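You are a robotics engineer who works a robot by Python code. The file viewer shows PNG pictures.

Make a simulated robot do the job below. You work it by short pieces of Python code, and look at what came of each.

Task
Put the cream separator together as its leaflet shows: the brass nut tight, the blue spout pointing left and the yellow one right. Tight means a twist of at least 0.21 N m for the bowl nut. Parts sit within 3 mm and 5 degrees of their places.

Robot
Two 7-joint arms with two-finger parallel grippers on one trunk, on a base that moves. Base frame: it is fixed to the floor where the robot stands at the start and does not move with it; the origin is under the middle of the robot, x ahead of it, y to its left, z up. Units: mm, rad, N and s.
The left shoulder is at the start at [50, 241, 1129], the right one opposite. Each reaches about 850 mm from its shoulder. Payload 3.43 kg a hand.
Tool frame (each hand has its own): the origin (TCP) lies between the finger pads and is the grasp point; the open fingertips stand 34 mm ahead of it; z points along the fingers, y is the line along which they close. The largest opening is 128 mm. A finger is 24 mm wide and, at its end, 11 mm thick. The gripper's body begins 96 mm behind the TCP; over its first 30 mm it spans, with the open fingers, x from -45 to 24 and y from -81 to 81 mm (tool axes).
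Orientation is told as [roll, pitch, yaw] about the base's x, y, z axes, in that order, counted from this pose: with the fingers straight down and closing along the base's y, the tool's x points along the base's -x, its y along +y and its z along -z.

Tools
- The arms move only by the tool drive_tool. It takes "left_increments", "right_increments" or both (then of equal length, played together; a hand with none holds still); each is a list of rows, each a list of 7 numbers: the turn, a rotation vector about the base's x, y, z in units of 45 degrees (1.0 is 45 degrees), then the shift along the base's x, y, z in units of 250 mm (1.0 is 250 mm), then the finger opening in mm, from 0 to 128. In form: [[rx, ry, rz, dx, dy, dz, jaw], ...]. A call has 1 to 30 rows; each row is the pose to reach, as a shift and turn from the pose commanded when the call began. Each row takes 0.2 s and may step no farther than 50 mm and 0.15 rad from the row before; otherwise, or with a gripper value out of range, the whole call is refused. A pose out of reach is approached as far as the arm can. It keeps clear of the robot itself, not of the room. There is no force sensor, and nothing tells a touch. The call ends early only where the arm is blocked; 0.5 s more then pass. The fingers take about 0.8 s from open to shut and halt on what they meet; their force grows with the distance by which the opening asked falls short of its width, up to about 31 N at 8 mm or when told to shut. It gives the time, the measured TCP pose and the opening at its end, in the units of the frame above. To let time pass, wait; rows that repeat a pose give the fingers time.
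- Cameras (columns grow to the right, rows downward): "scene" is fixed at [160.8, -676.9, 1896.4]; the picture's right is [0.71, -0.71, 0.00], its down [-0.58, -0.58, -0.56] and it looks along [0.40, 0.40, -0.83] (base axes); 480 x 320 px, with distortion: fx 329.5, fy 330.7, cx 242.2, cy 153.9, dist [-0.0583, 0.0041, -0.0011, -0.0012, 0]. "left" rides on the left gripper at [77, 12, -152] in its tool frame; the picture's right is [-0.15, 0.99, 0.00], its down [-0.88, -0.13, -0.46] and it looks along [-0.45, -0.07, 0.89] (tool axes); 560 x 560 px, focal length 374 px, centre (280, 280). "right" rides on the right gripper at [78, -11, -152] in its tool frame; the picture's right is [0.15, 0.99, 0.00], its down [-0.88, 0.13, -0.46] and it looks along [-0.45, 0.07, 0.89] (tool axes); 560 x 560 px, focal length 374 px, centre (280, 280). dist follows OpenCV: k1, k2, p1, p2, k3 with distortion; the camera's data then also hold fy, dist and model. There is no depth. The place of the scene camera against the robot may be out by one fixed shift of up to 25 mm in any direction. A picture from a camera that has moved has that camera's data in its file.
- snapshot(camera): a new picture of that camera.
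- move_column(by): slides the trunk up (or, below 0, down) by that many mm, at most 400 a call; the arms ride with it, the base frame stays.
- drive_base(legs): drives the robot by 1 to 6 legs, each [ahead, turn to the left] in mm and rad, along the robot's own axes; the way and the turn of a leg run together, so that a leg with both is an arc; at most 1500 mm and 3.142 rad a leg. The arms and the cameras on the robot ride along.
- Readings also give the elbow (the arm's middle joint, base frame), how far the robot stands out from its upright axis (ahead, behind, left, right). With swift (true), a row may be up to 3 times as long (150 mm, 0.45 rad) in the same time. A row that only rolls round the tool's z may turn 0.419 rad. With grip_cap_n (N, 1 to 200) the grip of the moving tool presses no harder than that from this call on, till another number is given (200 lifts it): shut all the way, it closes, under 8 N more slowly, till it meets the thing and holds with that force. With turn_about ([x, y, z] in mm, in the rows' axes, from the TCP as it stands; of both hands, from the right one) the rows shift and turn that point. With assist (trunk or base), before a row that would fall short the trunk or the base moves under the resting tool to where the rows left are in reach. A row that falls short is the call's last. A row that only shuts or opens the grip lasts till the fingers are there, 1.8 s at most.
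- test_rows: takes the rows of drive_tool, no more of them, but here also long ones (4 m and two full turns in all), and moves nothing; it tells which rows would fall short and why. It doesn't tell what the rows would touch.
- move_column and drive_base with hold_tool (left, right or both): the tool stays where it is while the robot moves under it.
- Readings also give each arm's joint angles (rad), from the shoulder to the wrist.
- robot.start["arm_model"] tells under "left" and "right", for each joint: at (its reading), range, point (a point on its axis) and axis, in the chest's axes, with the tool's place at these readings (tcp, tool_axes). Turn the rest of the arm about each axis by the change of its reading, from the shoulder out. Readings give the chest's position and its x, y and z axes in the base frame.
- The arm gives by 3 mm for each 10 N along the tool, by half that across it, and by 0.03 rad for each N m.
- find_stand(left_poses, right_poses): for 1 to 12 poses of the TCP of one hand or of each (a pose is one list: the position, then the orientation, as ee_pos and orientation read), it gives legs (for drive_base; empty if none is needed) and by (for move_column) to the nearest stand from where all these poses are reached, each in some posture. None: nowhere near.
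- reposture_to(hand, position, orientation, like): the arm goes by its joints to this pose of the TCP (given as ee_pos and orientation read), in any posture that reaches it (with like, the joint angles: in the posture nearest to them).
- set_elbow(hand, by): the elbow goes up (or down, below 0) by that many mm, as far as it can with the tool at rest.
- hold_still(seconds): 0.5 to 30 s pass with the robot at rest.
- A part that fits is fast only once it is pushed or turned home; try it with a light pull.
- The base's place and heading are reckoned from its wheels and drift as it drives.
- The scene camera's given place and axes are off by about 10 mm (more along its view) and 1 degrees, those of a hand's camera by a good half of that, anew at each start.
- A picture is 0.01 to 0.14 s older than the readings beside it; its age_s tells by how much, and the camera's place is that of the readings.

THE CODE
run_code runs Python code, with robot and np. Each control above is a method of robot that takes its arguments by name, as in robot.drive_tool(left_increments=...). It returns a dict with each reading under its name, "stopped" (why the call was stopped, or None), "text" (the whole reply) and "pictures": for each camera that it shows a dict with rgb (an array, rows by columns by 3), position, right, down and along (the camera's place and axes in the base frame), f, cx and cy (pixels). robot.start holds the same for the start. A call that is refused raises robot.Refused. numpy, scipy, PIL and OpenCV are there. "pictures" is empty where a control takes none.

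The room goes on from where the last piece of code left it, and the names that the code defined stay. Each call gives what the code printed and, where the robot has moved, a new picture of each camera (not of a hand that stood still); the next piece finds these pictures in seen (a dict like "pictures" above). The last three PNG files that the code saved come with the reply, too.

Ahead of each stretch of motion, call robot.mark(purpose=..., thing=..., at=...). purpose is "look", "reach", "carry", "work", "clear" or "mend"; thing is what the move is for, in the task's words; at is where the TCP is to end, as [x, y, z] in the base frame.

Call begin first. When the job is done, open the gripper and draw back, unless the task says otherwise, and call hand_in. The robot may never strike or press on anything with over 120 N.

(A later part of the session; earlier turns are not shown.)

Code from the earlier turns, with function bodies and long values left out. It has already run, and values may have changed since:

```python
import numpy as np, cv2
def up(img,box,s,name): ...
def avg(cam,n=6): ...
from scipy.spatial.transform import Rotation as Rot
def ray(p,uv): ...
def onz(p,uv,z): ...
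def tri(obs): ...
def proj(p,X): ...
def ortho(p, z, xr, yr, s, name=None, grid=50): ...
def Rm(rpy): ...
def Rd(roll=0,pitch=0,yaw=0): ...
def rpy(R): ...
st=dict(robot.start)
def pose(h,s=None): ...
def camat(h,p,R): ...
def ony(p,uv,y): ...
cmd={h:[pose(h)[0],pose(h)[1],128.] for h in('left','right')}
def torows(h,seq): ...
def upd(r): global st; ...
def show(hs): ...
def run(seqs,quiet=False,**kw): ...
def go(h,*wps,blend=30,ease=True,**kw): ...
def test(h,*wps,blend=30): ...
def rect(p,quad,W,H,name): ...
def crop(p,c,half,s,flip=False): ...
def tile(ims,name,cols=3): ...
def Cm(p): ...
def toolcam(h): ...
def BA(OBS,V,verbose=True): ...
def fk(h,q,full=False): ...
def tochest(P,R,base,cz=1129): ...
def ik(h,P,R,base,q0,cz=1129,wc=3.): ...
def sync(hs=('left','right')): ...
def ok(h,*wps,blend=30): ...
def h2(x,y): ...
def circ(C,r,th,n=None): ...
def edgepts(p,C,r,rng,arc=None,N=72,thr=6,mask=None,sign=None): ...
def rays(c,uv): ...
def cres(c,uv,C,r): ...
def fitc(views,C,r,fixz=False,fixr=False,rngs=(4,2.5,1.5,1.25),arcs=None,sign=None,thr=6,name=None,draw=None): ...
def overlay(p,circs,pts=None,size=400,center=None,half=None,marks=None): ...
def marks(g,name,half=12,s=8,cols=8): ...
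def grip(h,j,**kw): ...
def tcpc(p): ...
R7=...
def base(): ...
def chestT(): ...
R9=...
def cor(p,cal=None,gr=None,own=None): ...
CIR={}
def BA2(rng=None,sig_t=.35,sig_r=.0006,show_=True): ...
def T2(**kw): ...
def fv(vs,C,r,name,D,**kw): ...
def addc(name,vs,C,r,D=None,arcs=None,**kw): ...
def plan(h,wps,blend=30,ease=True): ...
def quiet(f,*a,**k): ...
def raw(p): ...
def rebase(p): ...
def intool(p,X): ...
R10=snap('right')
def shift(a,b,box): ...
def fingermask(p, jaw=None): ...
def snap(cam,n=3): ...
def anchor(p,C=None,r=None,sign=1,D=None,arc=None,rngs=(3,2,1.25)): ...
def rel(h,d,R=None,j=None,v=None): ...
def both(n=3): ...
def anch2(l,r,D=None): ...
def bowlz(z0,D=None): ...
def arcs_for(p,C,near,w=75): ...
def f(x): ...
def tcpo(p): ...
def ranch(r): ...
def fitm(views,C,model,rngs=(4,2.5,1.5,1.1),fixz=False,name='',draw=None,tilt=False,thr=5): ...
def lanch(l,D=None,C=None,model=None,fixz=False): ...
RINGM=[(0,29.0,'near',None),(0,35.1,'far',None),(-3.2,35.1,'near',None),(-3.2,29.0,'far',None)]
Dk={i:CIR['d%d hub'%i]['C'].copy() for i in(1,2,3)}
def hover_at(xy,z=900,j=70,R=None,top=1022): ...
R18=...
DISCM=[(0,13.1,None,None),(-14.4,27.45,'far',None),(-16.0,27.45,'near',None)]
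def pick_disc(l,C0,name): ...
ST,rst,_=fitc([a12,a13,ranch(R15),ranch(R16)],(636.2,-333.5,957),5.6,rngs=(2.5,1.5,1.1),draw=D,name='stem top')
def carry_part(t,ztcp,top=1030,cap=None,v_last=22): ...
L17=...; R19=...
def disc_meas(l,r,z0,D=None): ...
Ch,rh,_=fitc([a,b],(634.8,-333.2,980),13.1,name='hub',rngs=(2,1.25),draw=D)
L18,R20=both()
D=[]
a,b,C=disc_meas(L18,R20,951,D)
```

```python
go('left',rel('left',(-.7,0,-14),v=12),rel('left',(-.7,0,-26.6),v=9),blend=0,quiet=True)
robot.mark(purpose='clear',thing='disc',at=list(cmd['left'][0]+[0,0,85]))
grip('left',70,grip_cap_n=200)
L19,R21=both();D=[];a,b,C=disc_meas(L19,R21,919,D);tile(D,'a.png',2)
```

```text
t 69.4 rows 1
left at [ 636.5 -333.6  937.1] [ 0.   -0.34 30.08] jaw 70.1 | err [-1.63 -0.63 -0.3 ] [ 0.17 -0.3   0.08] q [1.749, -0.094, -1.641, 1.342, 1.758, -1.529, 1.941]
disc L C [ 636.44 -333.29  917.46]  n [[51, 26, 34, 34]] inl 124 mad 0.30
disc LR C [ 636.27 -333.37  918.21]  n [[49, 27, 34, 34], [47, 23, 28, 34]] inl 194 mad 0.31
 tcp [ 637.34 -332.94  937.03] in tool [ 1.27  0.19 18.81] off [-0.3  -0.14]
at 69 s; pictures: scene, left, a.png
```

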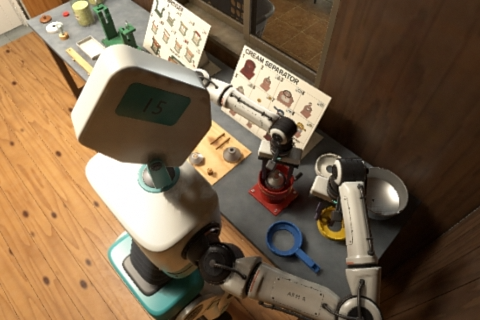

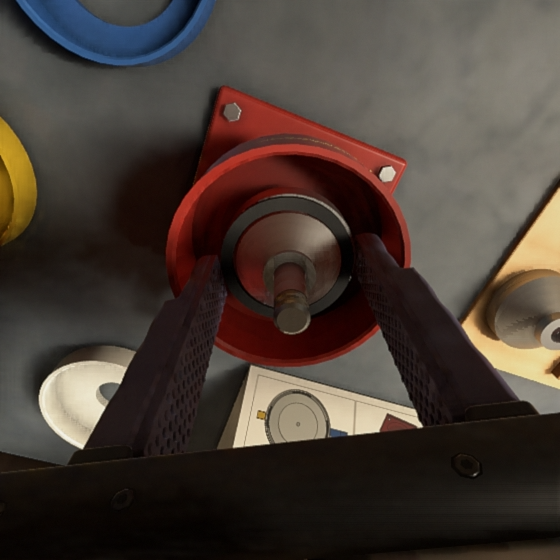

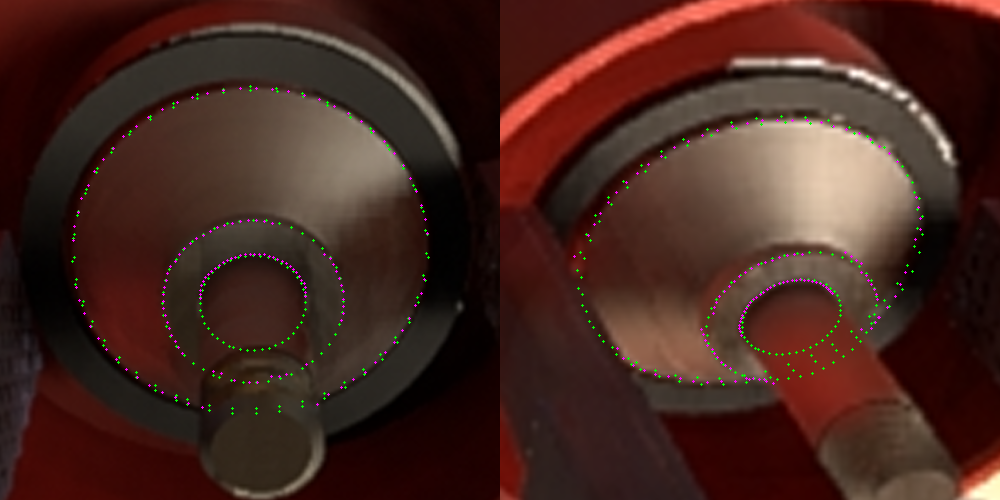

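```python
DISCM=[(0,13.0,None,None),(-15.0,27.5,'far',None),(-16.5,27.5,'near',None)]
def fetch_disc(i,tag):
    W=hover_at(Dk[i],900)
    if not ok('left',*W,blend=45): return
    robot.mark(purpose='reach',thing='disc',at=[Dk[i][0],Dk[i][1],848])
    go('left',*W,blend=45,quiet=True)
    l=snap('left');D=[];q=raw(l);C=fitm([q],Dk[i],DISCM,name='hover',draw=D)
    d=np.array([C[0]-1.1,C[1]+.3,0])-tcpo(q)[0];d[2]=(834.1+(C[2]-834.1)*.5+15.0)-tcpo(q)[0][2];print('d',d)
    if np.linalg.norm(d[:2])>6: tile(D,'a.png',1);return
    go('left',rel('left',d+[0,0,18],v=25),rel('left',d,v=14),blend=0,quiet=True)
    l2=snap('left');C2=fitm([l2],C,DISCM,name='down',draw=D);t=intool(l2,C2);print('in tool',t)
    if np.linalg.norm(t[:2])>2.5 or abs(t[2]-14.5)>2.5: tile(D,'a.png',2);return
    grip('left',0,grip_cap_n=20)
    l3=snap('left');C3=fitm([l3],C2,DISCM,name='held',draw=D);t=intool(l3,C3);print(t);tile(D,'a.png',3)
    W=carry_part(t,985,1025)
    if not(50<st['left_gripper_width']<57 and ok('left',*W,blend=25)): return
    robot.mark(purpose='carry',thing='disc',at=[ST[0],ST[1],940])
    go('left',*W,blend=25)
    l,r=both();D=[];a,b,C=disc_meas(l,r,971,D);D.append(overlay(a,[(ST,5.9),(C,7.65)],size=500));tile(D,'b.png',3)
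    return a,b,C
res=fetch_disc(2,'d2')
```

```text
TEST: every row is in reach
hover C [519.73 -20.72 834.32]  n [[71, 34, 34]] inl 120 mad 0.11
d [ -0.44   1.99 -50.83]
down C [519.74 -22.1  834.19]  n [[68, 33, 33]] inl 114 mad 0.16
in tool [ 0.34 -0.94 15.27]
t 74.9 rows 1
left at [518.9 -20.4 849.1] [ 0.23 -0.29 30.14] jaw 54.0 | err [-1.71 -0.73 -0.07] [ 0.34 -0.13  0.14] q [1.574, 1.047, -1.758, 2.405, 1.431, -1.449, 1.881]
held C [519.69 -21.48 834.57]  n [[68, 25, 26]] inl 101 mad 0.12
[ 0.3  -0.24 14.92]
TEST: every row is in reach
t 78.4 rows 15
left at [ 635.  -333.6  985.3] [ 0.06 -0.4  30.08] jaw 54.0 | err [-2.01 -1.03  0.3 ] [ 0.25 -0.32  0.08] q [1.824, -0.098, -1.581, 1.307, 1.819, -1.604, 1.922]
disc L C [ 636.24 -333.37  970.05]  n [[61, 26, 25, 34]] inl 124 mad 0.20
disc LR C [ 636.61 -333.23  969.34]  n [[60, 26, 26, 34], [49, 14, 20, 32]] inl 211 mad 0.22
 tcp [ 636.74 -332.87  984.13] in tool [ 0.42 -0.23 14.79] off [ 0.04 -0.  ]
at 78 s; pictures: scene, left, a.png, b.png
```

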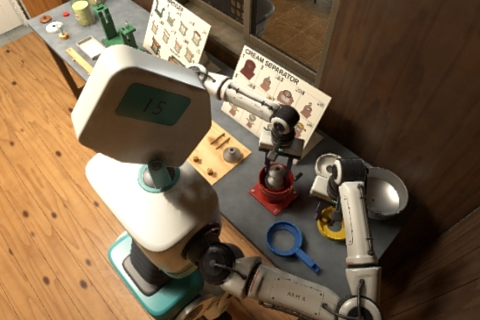

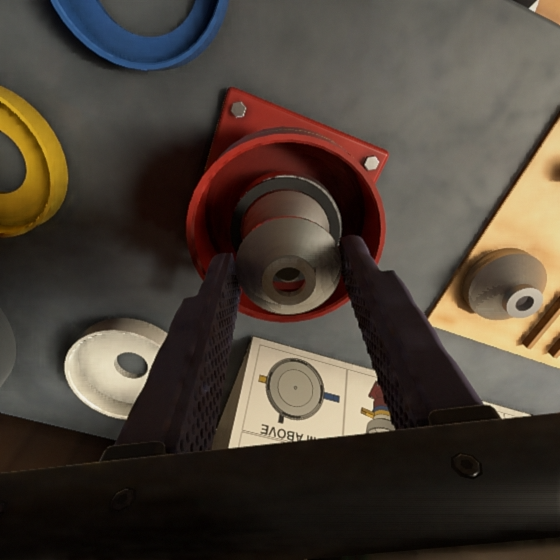

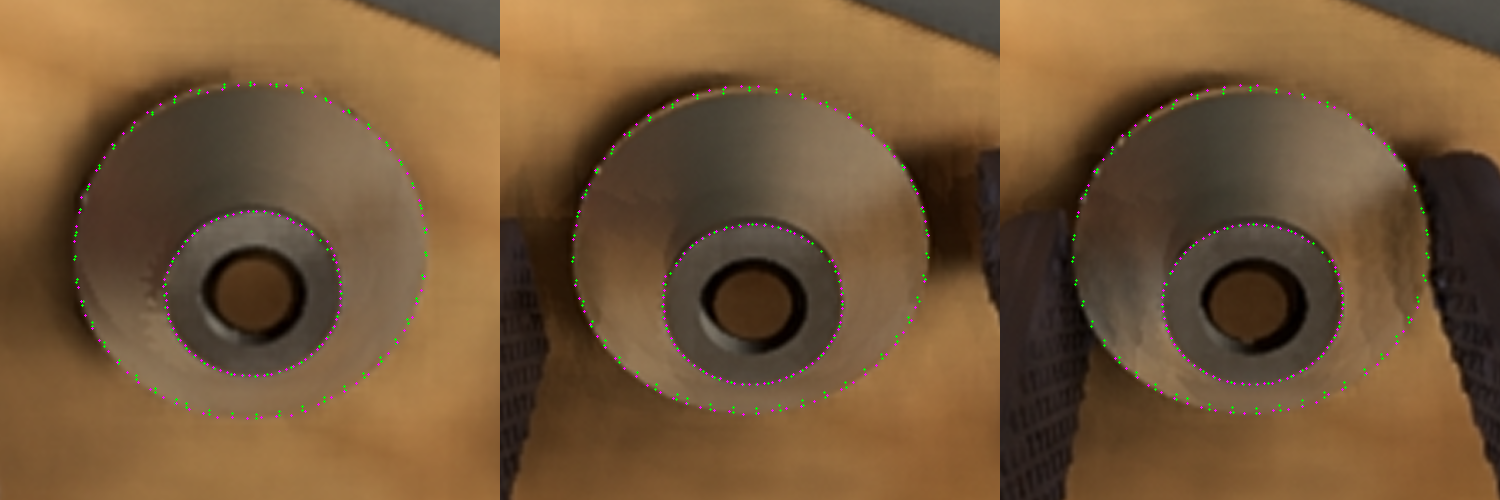

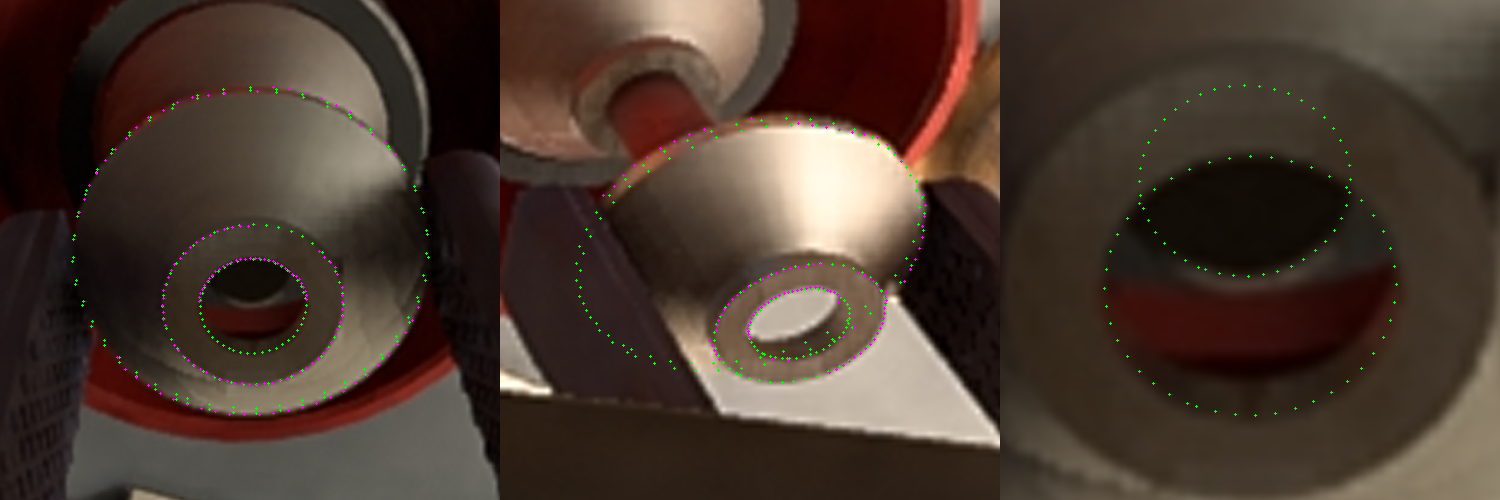

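```python
def lower_disc(res,ztcp,zexp):
    a,b,C=res;dx,dy=ST[:2]-C[:2];dx-=.3;dz=ztcp-tcpo(a)[0][2]
    go('left',rel('left',(dx,dy,-5),v=6),rel('left',(dx,dy,-20),v=7),rel('left',(dx,dy,dz),v=11),blend=0,quiet=True)
    l,r=both();a,b,C=disc_meas(l,r,C[2]+dz)
    if abs((tcpo(a)[0][2]-C[2])-14.8)>3: print('disc moved in the grip');return l,r
    robot.mark(purpose='clear',thing='disc',at=list(cmd['left'][0]+[0,0,85]))
    grip('left',70,grip_cap_n=200,quiet=True)
    l,r=both();D=[];a,b,C=disc_meas(l,r,zexp,D);tile(D,'a.png',2);return l,r
L20,R22=lower_disc(res,938.6,922)
```

```text
disc L C [ 635.71 -333.12  924.96]  n [[47, 20, 17, 23]] inl 86 mad 0.25
disc LR C [ 636.02 -333.03  924.7 ]  n [[51, 19, 24, 24], [53, 17, 24, 34]] inl 169 mad 0.31
 tcp [ 636.19 -332.64  939.29] in tool [ 0.44 -0.22 14.59] off [-0.55  0.2 ]
disc L C [ 636.51 -332.93  923.72]  n [[55, 27, 33, 28]] inl 85 mad 0.35
disc LR C [ 636.28 -333.02  924.32]  n [[55, 27, 32, 28], [55, 24, 30, 34]] inl 175 mad 0.30
 tcp [ 636.22 -332.63  939.18] in tool [ 0.24 -0.34 14.86] off [-0.29  0.21]
at 81 s; pictures: scene, left, a.png
```

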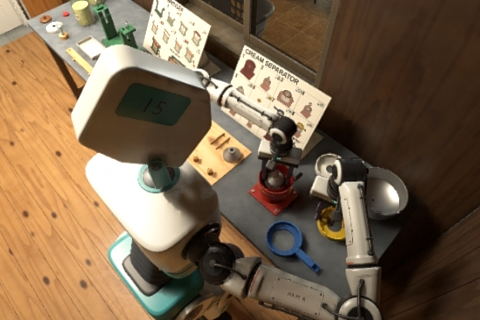

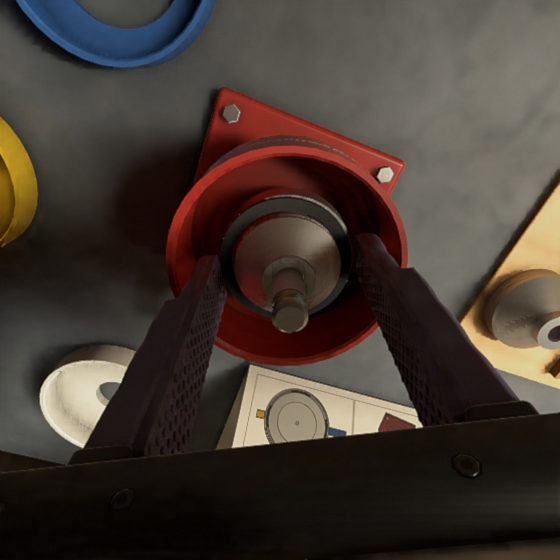

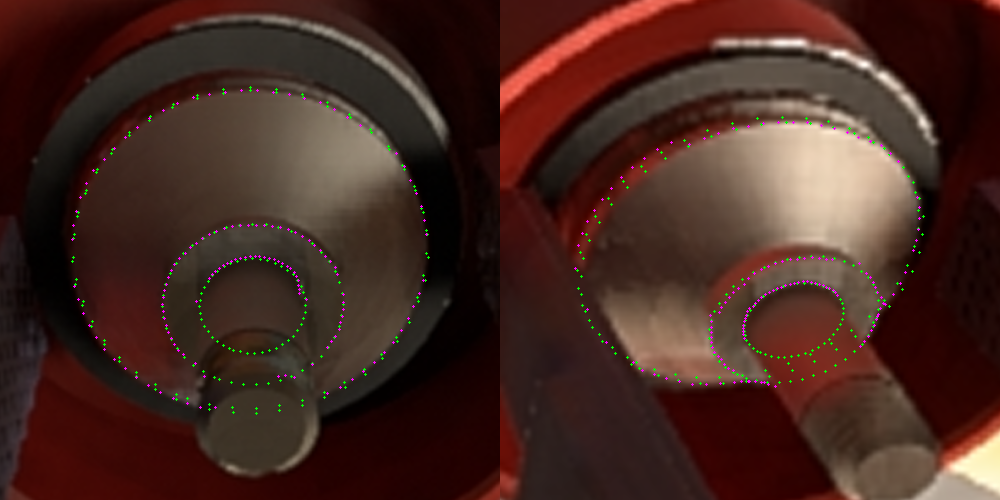

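```python
res=fetch_disc(3,'d3')
```

```text
TEST: every row is in reach
hover C [519.03  63.71 834.6 ]  n [[67, 34, 34]] inl 122 mad 0.13
d [  0.7    1.02 -53.16]
down C [519.19  64.26 834.9 ]  n [[69, 34, 33]] inl 115 mad 0.15
in tool [ 0.79 -0.3  13.82]
t 87.1 rows 1
left at [517.7  64.9 848. ] [ 0.06 -0.23 30.14] jaw 53.9 | err [-2.36  0.46  1.16] [ 0.16 -0.17  0.14] q [1.499, 1.372, -1.7, 2.386, 1.41, -1.447, 1.541]
held C [519.39  64.43 835.72]  n [[69, 25, 25]] inl 98 mad 0.14
[ 0.48 -0.19 13.3 ]
TEST: every row is in reach
t 91.4 rows 17
left at [ 637.2 -331.8  984.5] [ 0.06 -0.23 30.14] jaw 53.9 | err [ 0.    0.73 -0.5 ] [ 0.16 -0.17  0.14] q [1.813, -0.098, -1.573, 1.302, 1.806, -1.613, 1.918]
disc L C [ 637.86 -332.68  971.  ]  n [[56, 25, 22, 32]] inl 124 mad 0.18
disc LR C [ 638.27 -332.55  970.22]  n [[57, 25, 26, 32], [39, 13, 21, 33]] inl 195 mad 0.20
 tcp [ 638.46 -332.14  983.69] in tool [ 0.45 -0.22 13.46] off [1.7  0.68]
at 91 s; pictures: scene, left, a.png, b.png
```

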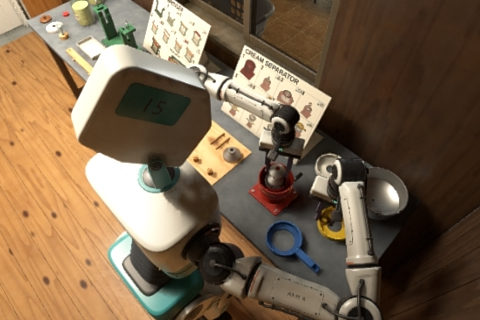

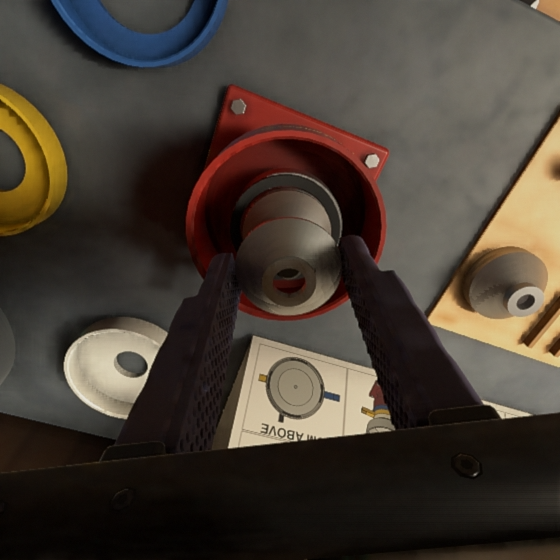

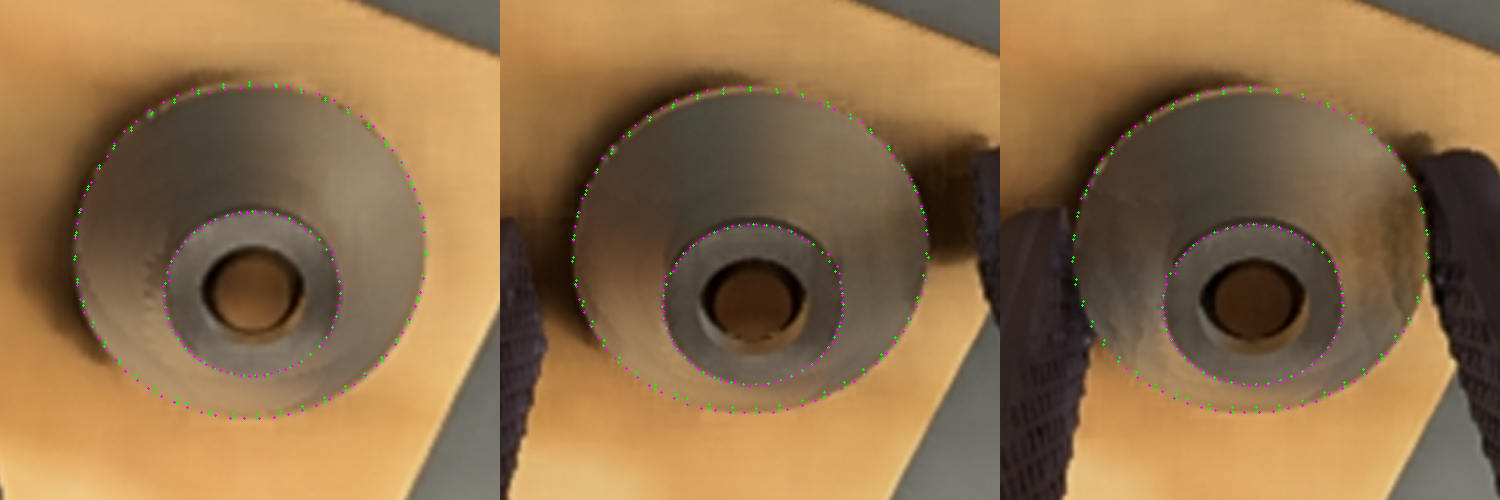

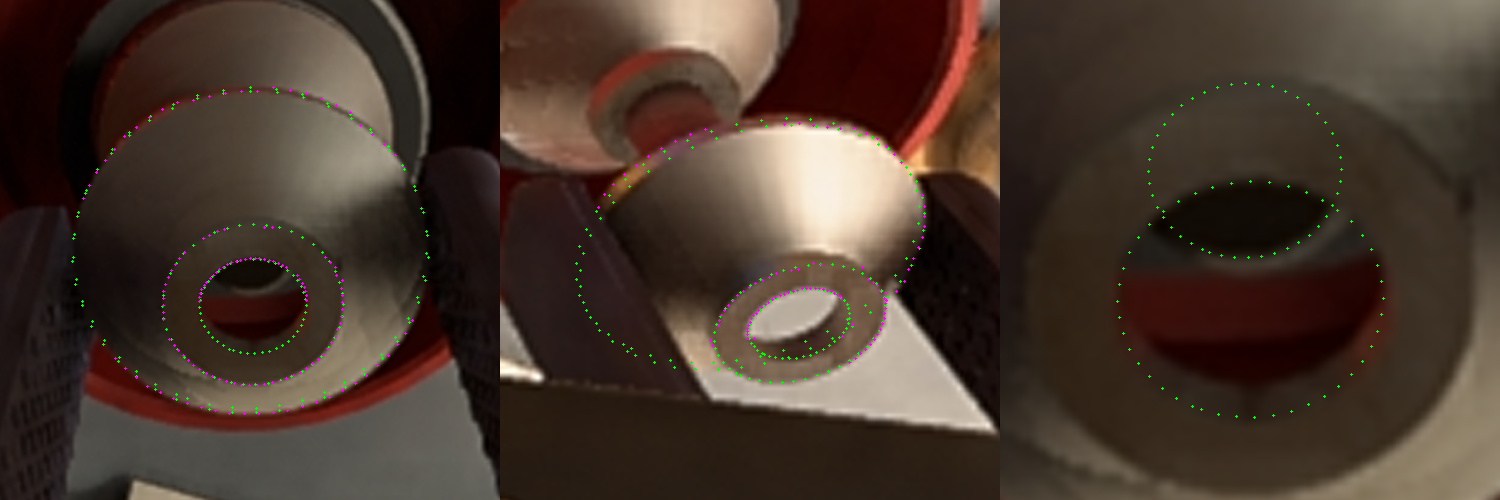

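```python
res[2][0]-=.3
L21,R23=lower_disc(res,944.2,930.3)
```

```text
disc L C [ 634.4  -333.73  931.85]  n [[46, 21, 26, 18]] inl 71 mad 0.34
disc LR C [ 634.07 -333.86  932.58]  n [[46, 20, 26, 20], [55, 23, 24, 34]] inl 148 mad 0.33
 tcp [ 634.08 -333.6   946.03] in tool [ 0.24 -0.2  13.44] off [-2.51 -0.63]
disc L C [ 636.81 -333.37  931.44]  n [[27, 27, 33, 26]] inl 63 mad 0.42
disc LR C [ 637.22 -333.32  930.2 ]  n [[34, 26, 33, 21], [54, 26, 21, 24]] inl 119 mad 0.50
 tcp [ 634.1  -333.56  945.66] in tool [-2.71 -1.34 15.48] off [ 0.65 -0.09]
at 94 s; pictures: scene, left, a.png
```

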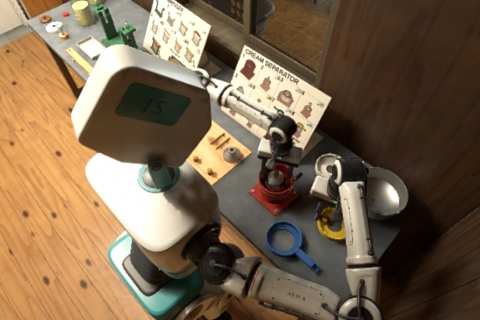

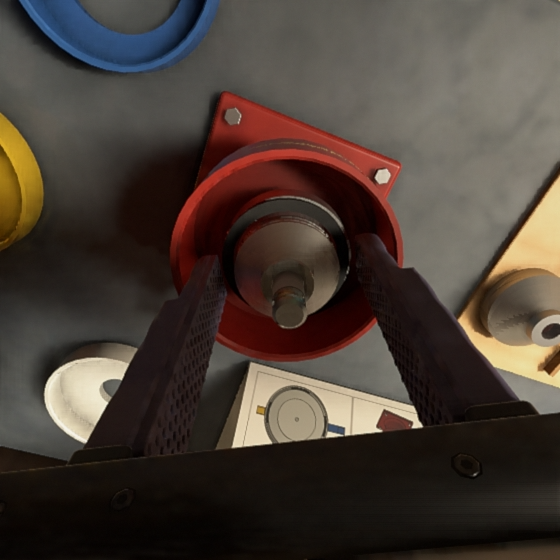

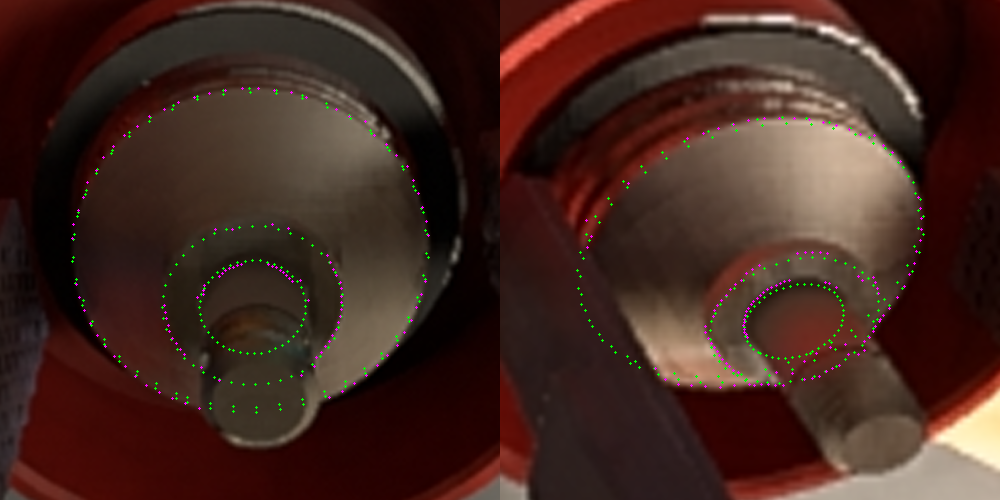

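```python
HD=CIR['hood neck']['C'].copy()
W=hover_at(HD,905,j=86)
if ok('left',*W,blend=45):
    robot.mark(purpose='reach',thing='bowl hood',at=[HD[0],HD[1],842])
    go('left',*W,blend=45)
    L22,R24=both();b=ranch(R24);D=[]
    fitc([b],ST,5.9,fixz=True,fixr=True,rngs=(3,2,1.1),name='stem top',draw=D)
    fitc([ranch(R18)],ST,5.9,fixz=True,fixr=True,rngs=(3,2,1.1),name='stem top before')
    fitm([b],(ST[0],ST[1],930.3),DISCM+[(0,7.65,'near',None)],name='disc3',draw=None)
    fitm([b],(ST[0],ST[1],901.9),RINGM[:2],name='ring',fixz=True)
    tile([crop(ranch(R18),(480,365),60,6),crop(R24,(480,365),60,6)],'b.png',2)
    HOODM=[(0,15.5,None,None),(0,7.7,None,None),(-28.3,35.95,None,None)]
    D=[];C=fitm([raw(L22)],HD,HOODM,name='hood',draw=D);tile(D,'a.png',1)
```

```text
TEST: every row is in reach
t 96.3 rows 11
left at [ 636.  -104.7  905.8] [ 0.17 -0.29 30.14] jaw 85.7 | err [-2.43  0.36  0.8 ] [ 0.29 -0.16  0.14] q [1.693, 0.627, -1.672, 1.909, 1.651, -1.513, 1.789]
stem top C [ 636.52 -333.2   956.5 ] r 5.90 n [60] inl 55 mad 0.16
stem top before C [ 634.3  -334.09  956.5 ] r 5.90 n [54] inl 38 mad 0.35
disc3 C [ 635.14 -336.57  932.73]  n [[70, 21, 25, 34]] inl 99 mad 0.32
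ring C [ 637.23 -332.59  901.9 ]  n [[26, 23]] inl 24 mad 0.54
hood C [ 637.49 -105.99  847.12]  n [[70, 59, 69]] inl 169 mad 0.16
at 96 s; pictures: scene, left, b.png, a.png
```

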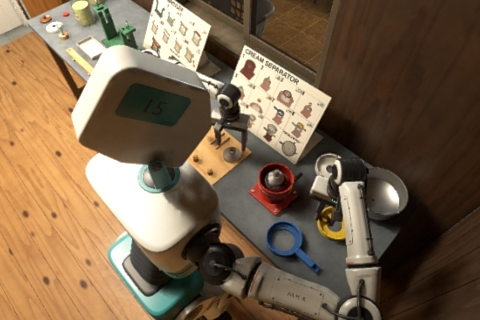

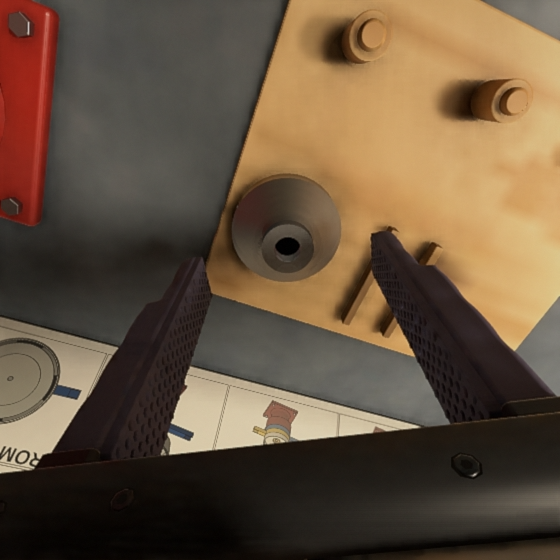

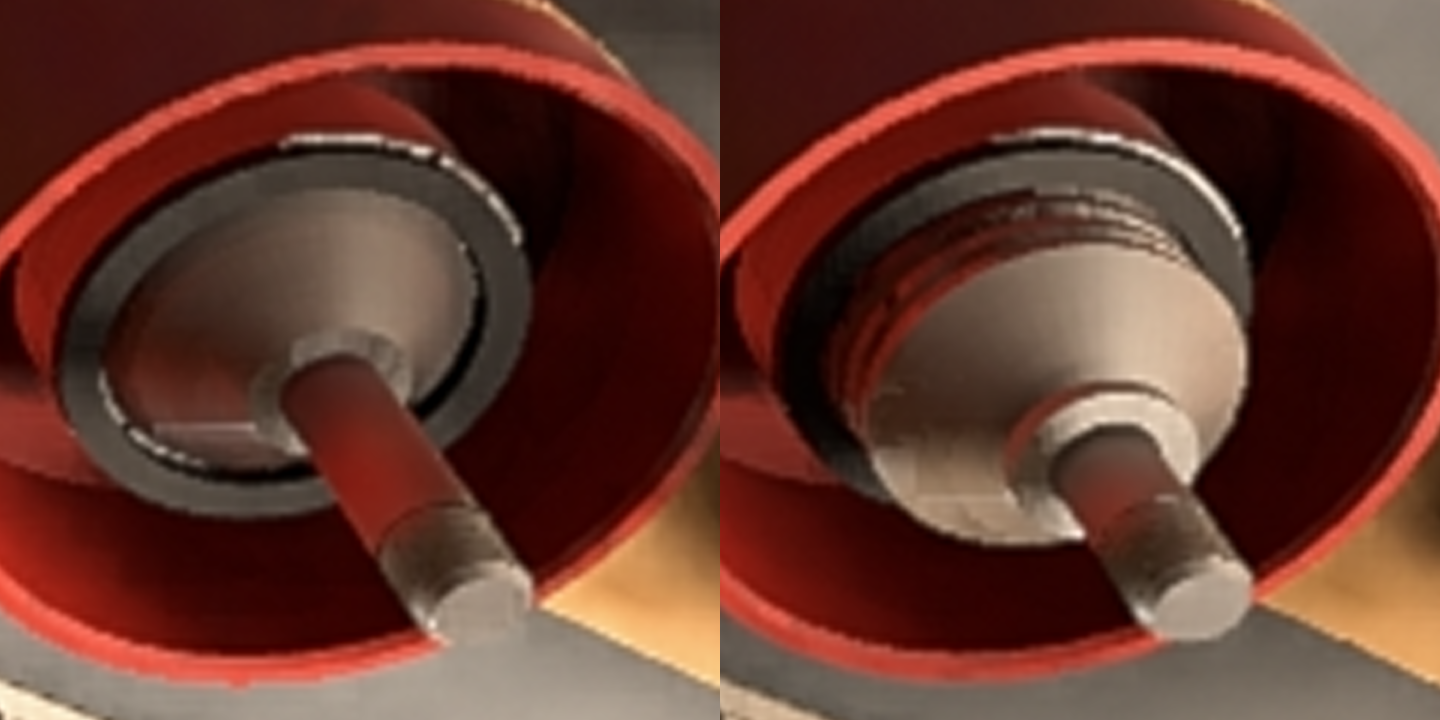

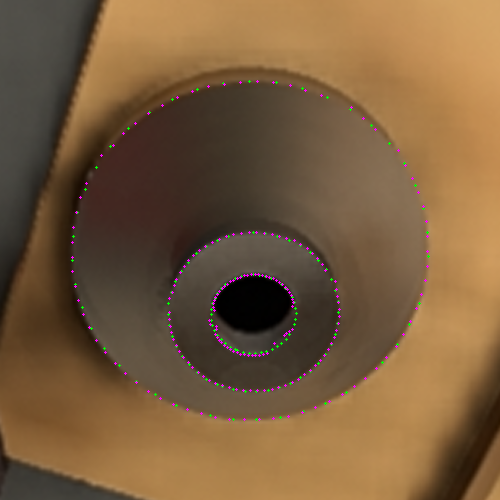

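```python
q=raw(L22)
tg=.5*(C[:2]-tcpo(q)[0][:2]+cmd['left'][0][:2])+.5*(HD[:2]+[.6,0])+[-.3,0]
d=np.r_[tg,842.3]-cmd['left'][0];print(d)
go('left',rel('left',d+[0,0,18],v=25),rel('left',d,v=14),blend=0,quiet=True)
L23=snap('left');D=[];C2=fitm([L23],C,HOODM,name='down',draw=D);t=intool(L23,C2);print(t)
if np.linalg.norm(t[:2])<3 and abs(t[2]+5)<2.5:
    grip('left',0,grip_cap_n=200)
    L24=snap('left');C3=fitm([L24],C2,HOODM,name='held',draw=D);tH=intool(L24,C3);print(tH)
    W=carry_part(tH,967,1040)
    if 68<st['left_gripper_width']<74 and ok('left',*W,blend=25):
        robot.mark(purpose='carry',thing='bowl hood',at=[ST[0],ST[1],939])
        go('left',*W,blend=25)
        L25,R25=both();a=quiet(lanch,L25);b=ranch(R25)
        Ch=fitm([a,b],(ST[0],ST[1],972),HOODM,name='hood',draw=D);print(tcpo(a)[0],Ch[:2]-ST[:2],tcpo(a)[1].T@(Ch-tcpo(a)[0]))
        D.append(overlay(a,[(ST,5.9),(Ch,7.65)],size=500))
tile(D,'a.png',3)
```

```text
[  0.14   0.27 -62.7 ]
down C [ 636.94 -105.38  848.  ]  n [[72, 59, 68]] inl 162 mad 0.22
[-0.55  0.78 -3.84]
t 98.9 rows 1
left at [ 636.7 -105.8  844.3] [ 0.23 -0.46 30.14] jaw 71.3 | err [-1.87 -1.01  2.  ] [ 0.43 -0.28  0.14] q [1.574, 0.613, -1.735, 1.89, 1.517, -1.421, 1.796]
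held C [ 637.86 -106.05  847.8 ]  n [[68, 55, 51]] inl 136 mad 0.20
[-0.65  0.02 -4.01]
TEST: every row is in reach
t 102.2 rows 14
left at [ 632.  -332.8  968.4] [ 0.17 -0.29 30.08] jaw 71.3 | err [-4.31  0.47  1.4 ] [ 0.29 -0.16  0.08] q [1.789, -0.096, -1.595, 1.332, 1.787, -1.585, 1.941]
hood C [ 634.86 -333.33  971.91]  n [[53, 70, 54], [48, 72, 42]] inl 290 mad 0.23
[ 634.34 -333.63  967.89] [-1.71 -0.1 ] [-0.63 -0.01 -4.01]
at 102 s; pictures: scene, left, a.png
```

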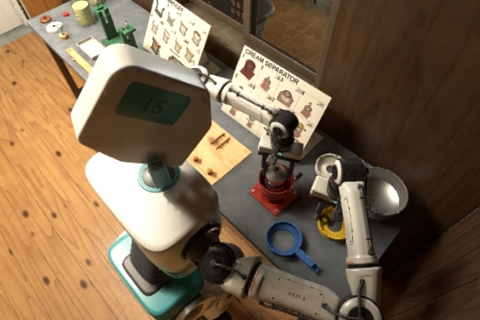

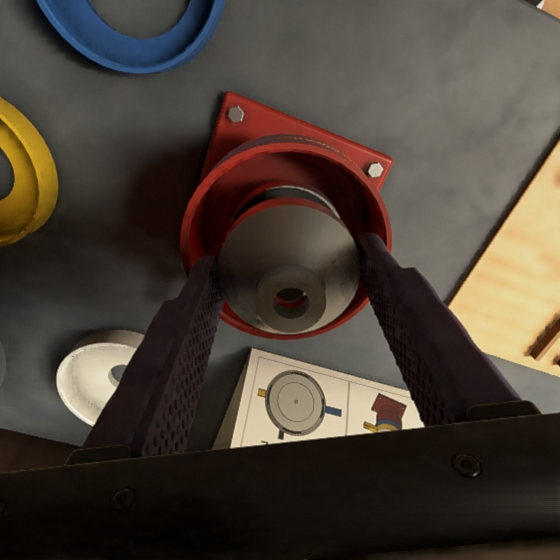

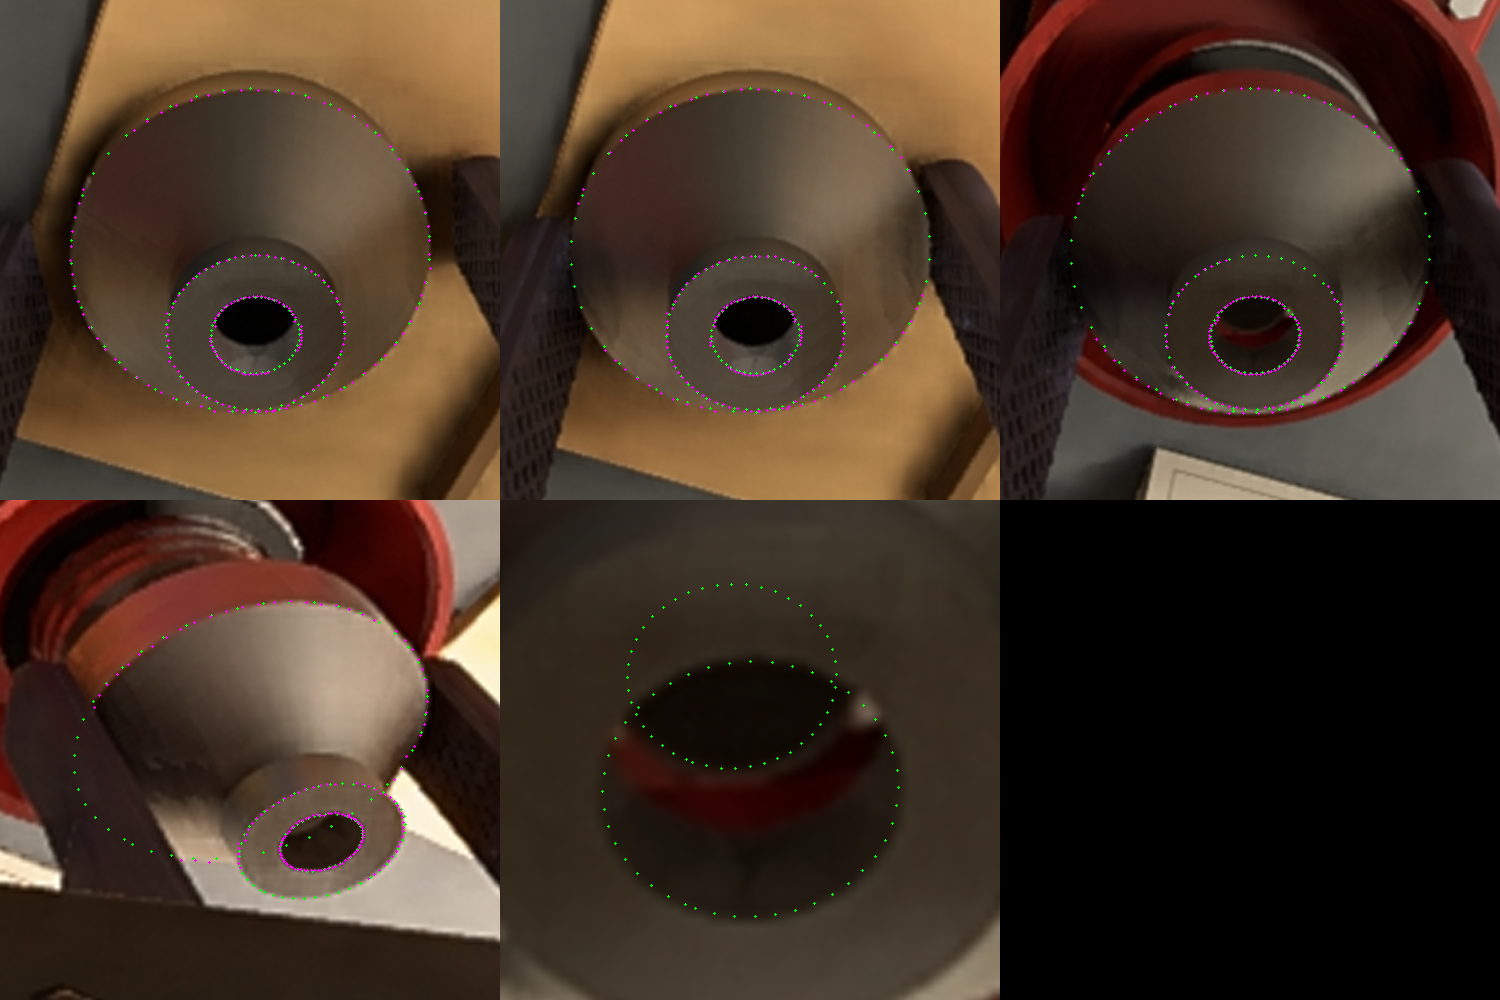

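```python
def hood_meas(z0,D=None):
    l,r=both();a=quiet(lanch,l);b=ranch(r)
    Ch=fitm([a,b],(ST[0],ST[1],z0),HOODM[:1]+HOODM[2:],name='hood',draw=D);print(' tcp',tcpo(a)[0],'cmd',cmd['left'][0],'off',Ch[:2]-ST[:2],'in tool',tcpo(a)[1].T@(Ch-tcpo(a)[0]));return a,b,Ch
go('left',rel('left',(1.0,.1,-4),v=4),rel('left',(1.0,.1,-16),v=5),blend=0,quiet=True)
D=[];a,b,Ch=hood_meas(956,D);tile(D,'a.png',2)
```

```text
hood C [ 637.18 -332.6   955.91]  n [[42, 54], [68, 45]] inl 160 mad 0.19
 tcp [ 636.58 -332.83  951.82] cmd [ 637.31 -333.17  951.  ] off [0.61 0.64] in tool [-0.67 -0.1  -4.08]
at 103 s; pictures: scene, left, a.png
```

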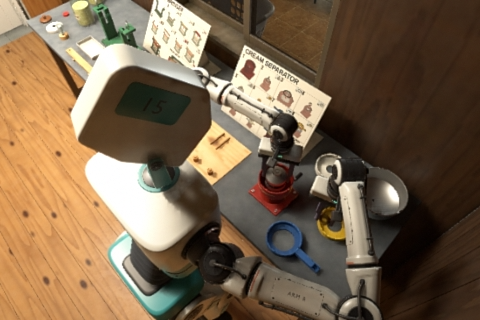

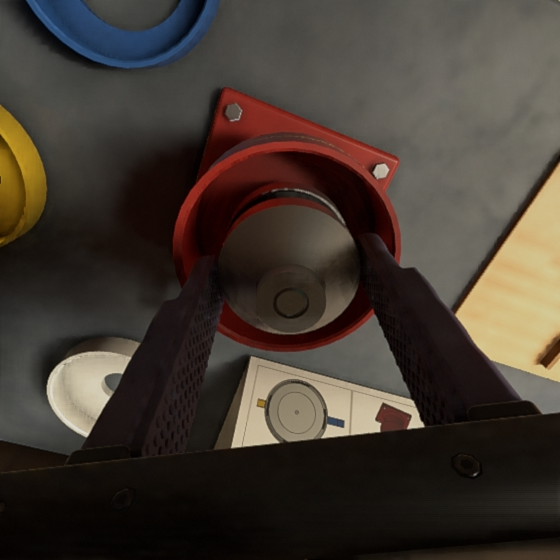

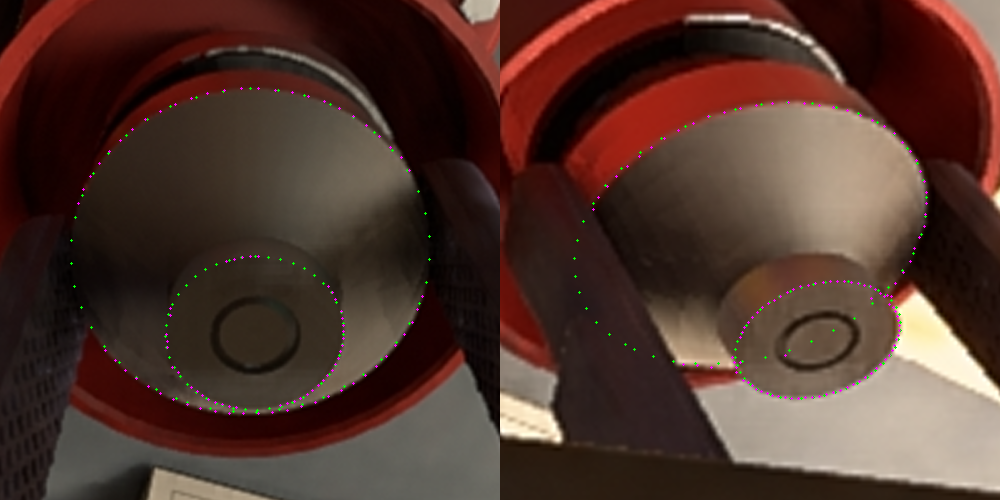

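```python
go('left',rel('left',(-.4,-.45,-14.3),v=5),quiet=True)
D=[];a,b,Ch=hood_meas(944.5,D);tile(D,'a.png',2)
```

```text
hood C [ 637.07 -333.67  944.05]  n [[43, 54], [59, 46]] inl 169 mad 0.22
 tcp [ 636.48 -333.9   939.96] cmd [ 636.91 -333.62  936.7 ] off [ 0.5  -0.44] in tool [-0.65 -0.1  -4.08]
at 104 s; pictures: scene, left, a.png
```

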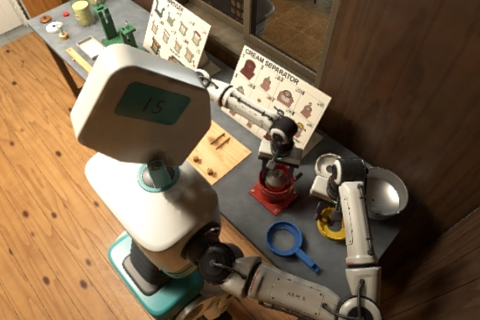

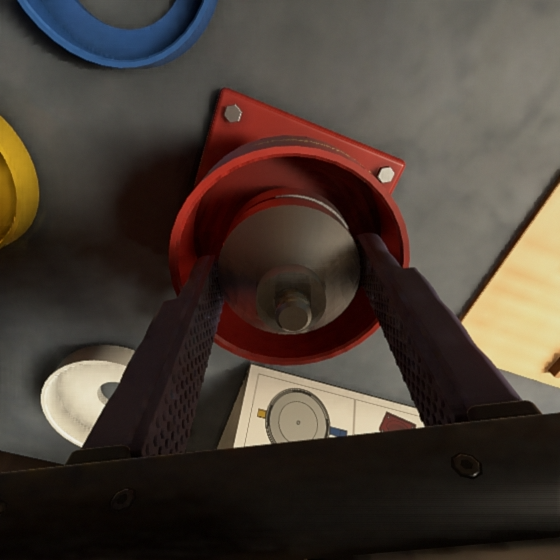

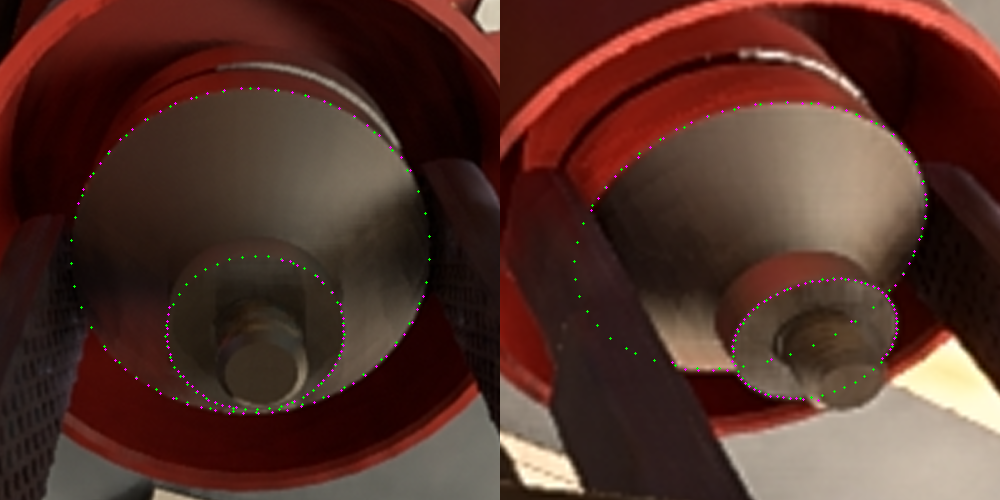

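```python
robot.mark(purpose='clear',thing='bowl hood',at=[592,-105,1029])
go('left',rel('left',(0,0,2.5),j=82),quiet=True)
r_=snap('right');NUTM=[(0,15.6,'far',None),(0,7.4,None,None)]
P,R=tcpo(raw(r_));Cn=fitm([raw(R7)],tcpo(raw(R7))[0]+tcpo(raw(R7))[1]@np.array([0,0,24.]),[(0,15.6,None,None),(0,7.4,None,None)],name='nut');tN=tcpo(raw(R7))[1].T@(Cn-tcpo(raw(R7))[0]);print(tN)
cmd['right'][0],cmd['right'][1]=np.mean([tcpc(R9)[0],tcpc(R10)[0],tcpc(r_)[0]],0),tcpc(r_)[1]
print(cmd['right'][0],np.degrees(rpy(cmd['right'][1])),st['right_joint angles'])
p=cmd['left'][0]
WL=[((p[0],p[1],1020),None,None,36),((610,-200,1035),Rd(0,0,5),20),((592,-105,1029),Rd(0,0,-20),20,36)]
p=cmd['right'][0];Y0=232
off=Rd(0,0,Y0)@np.array([tN[0],tN[1],0]);tg=ST[:2]-off[:2]
WR=[(p+[4,15,4],Rd(0,0,85),0),((tg[0]-8,tg[1]-40,1033),Rd(0,0,170),0),((tg[0],tg[1],1022),Rd(0,0,212),0),((tg[0],tg[1],998),Rd(0,0,Y0),0)]
sL=plan('left',WL,35);sR=plan('right',WR,20);print(len(sL),len(sR))
for i in range(0,len(sR),3): print(i,sL[min(i,len(sL)-1)][0].round(),sR[i][0].round())
n=len(sR);sL2=sL+[sL[-1]]*(n-len(sL))
if n<=30: print(robot.test_rows(left_increments=torows('left',sL2),right_increments=torows('right',sR))['text'])
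```

```text
nut C [ 788.45  802.78 1064.91]  n [[71, 71]] inl 66 mad 0.55
[ 0.79 -0.41 24.94]
[ 592.82 -557.22 1027.94] [ 0.17 -0.   20.32] [1.993, 1.229, -1.604, 2.028, 1.868, -1.831, 0.492]
10 29
0 [ 637. -334.  957.] [ 593. -556. 1028.]
3 [ 627. -286. 1025.] [ 594. -551. 1030.]
6 [ 605. -175. 1033.] [ 596. -545. 1031.]
9 [ 592. -105. 1029.] [ 600. -528. 1032.]
12 [ 592. -105. 1029.] [ 608. -483. 1032.]
15 [ 592. -105. 1029.] [ 616. -438. 1033.]
18 [ 592. -105. 1029.] [ 625. -393. 1033.]
21 [ 592. -105. 1029.] [ 631. -362. 1029.]
24 [ 592. -105. 1029.] [ 635. -342. 1023.]
27 [ 592. -105. 1029.] [ 636. -334. 1002.]
right hand would fall short: row 25, 26, 27, 28 (row 25: joint 3, 7 at its end (1 is at the shoulder); short by 1.0 mm and 0.401 rad; the last pose is in reach with the trunk moved by -250.0 mm; with assist the robot looks for a place from which the rows are in reach)
at 105 s; pictures: scene, left
```

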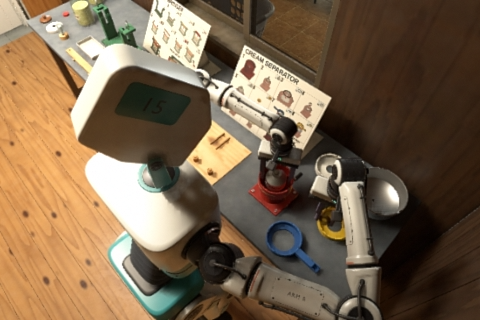

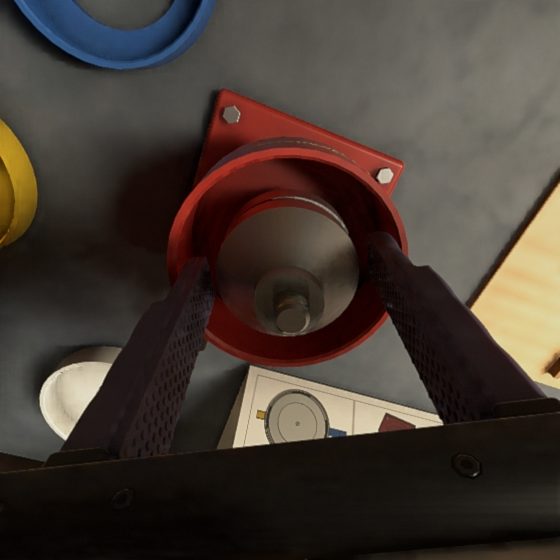

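```python
def torows(h,seq):
    p0,R0,_=cmd[h];rows=[];prev=np.zeros(3)
    for p,R,j in seq:
        rv=Rot.from_matrix(R@R0.T).as_rotvec();n=np.linalg.norm(rv)
        if n>1e-6:
            alt=rv*(1-2*np.pi/n)
            if np.linalg.norm(alt-prev)<np.linalg.norm(rv-prev): rv=alt
        prev=rv;rows.append([float(x) for x in list(rv/(np.pi/4))+list((p-p0)/250)+[np.clip(j,0,128)]])
    return rows
def noroll(R,yaw):  # keep the hand's small commanded tilt as it turns about its own axis
    return R@Rot.from_euler('z',-np.radians(yaw)).as_matrix()
Y0=228
off=Rd(0,0,Y0)@np.array([tN[0],tN[1],0]);tg=ST[:2]-off[:2];p=cmd['right'][0]
WR=[(p+[4,15,4],Rd(0,0,85),0),((tg[0]-8,tg[1]-40,1033),Rd(0,0,170),0),((tg[0],tg[1],1022),Rd(0,0,210),0),((tg[0],tg[1],998),Rd(0,0,Y0),0)]
sR=plan('right',WR,20);n=len(sR);sL2=sL+[sL[-1]]*(n-len(sL))
t=robot.test_rows(left_increments=torows('left',sL2),right_increments=torows('right',sR))['text'];print(t,n)
if 'short' not in t:
    robot.mark(purpose='carry',thing='brass nut',at=[tg[0],tg[1],990])
    run({'left':sL2,'right':sR})
    L26,R26=both();up(L26['rgb'],(0,220,220,440),5,'a.png');up(R26['rgb'],(160,120,400,360),4,'b.png')
```

```text
every row is in reach 28
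t 111.2 rows 28
left at [ 589.4 -106.2 1031.5] [  0.11  -0.29 -19.65] jaw 19.7 | err [-2.6 -1.2  2.5] [ 0.01 -0.31  0.35] q [1.813, 0.642, -1.386, 1.984, 1.885, -1.787, 1.04]
right at [ 634.8 -333.4  999.6] [   0.      0.17 -132.12] jaw 31.3 | err [-1.54  0.69  1.6 ] [ 0.13 -0.12 -0.12] q [1.712, 0.532, -1.403, 1.824, 1.751, -1.768, -2.648]
at 111 s; pictures: scene, right, left, a.png, b.png
```

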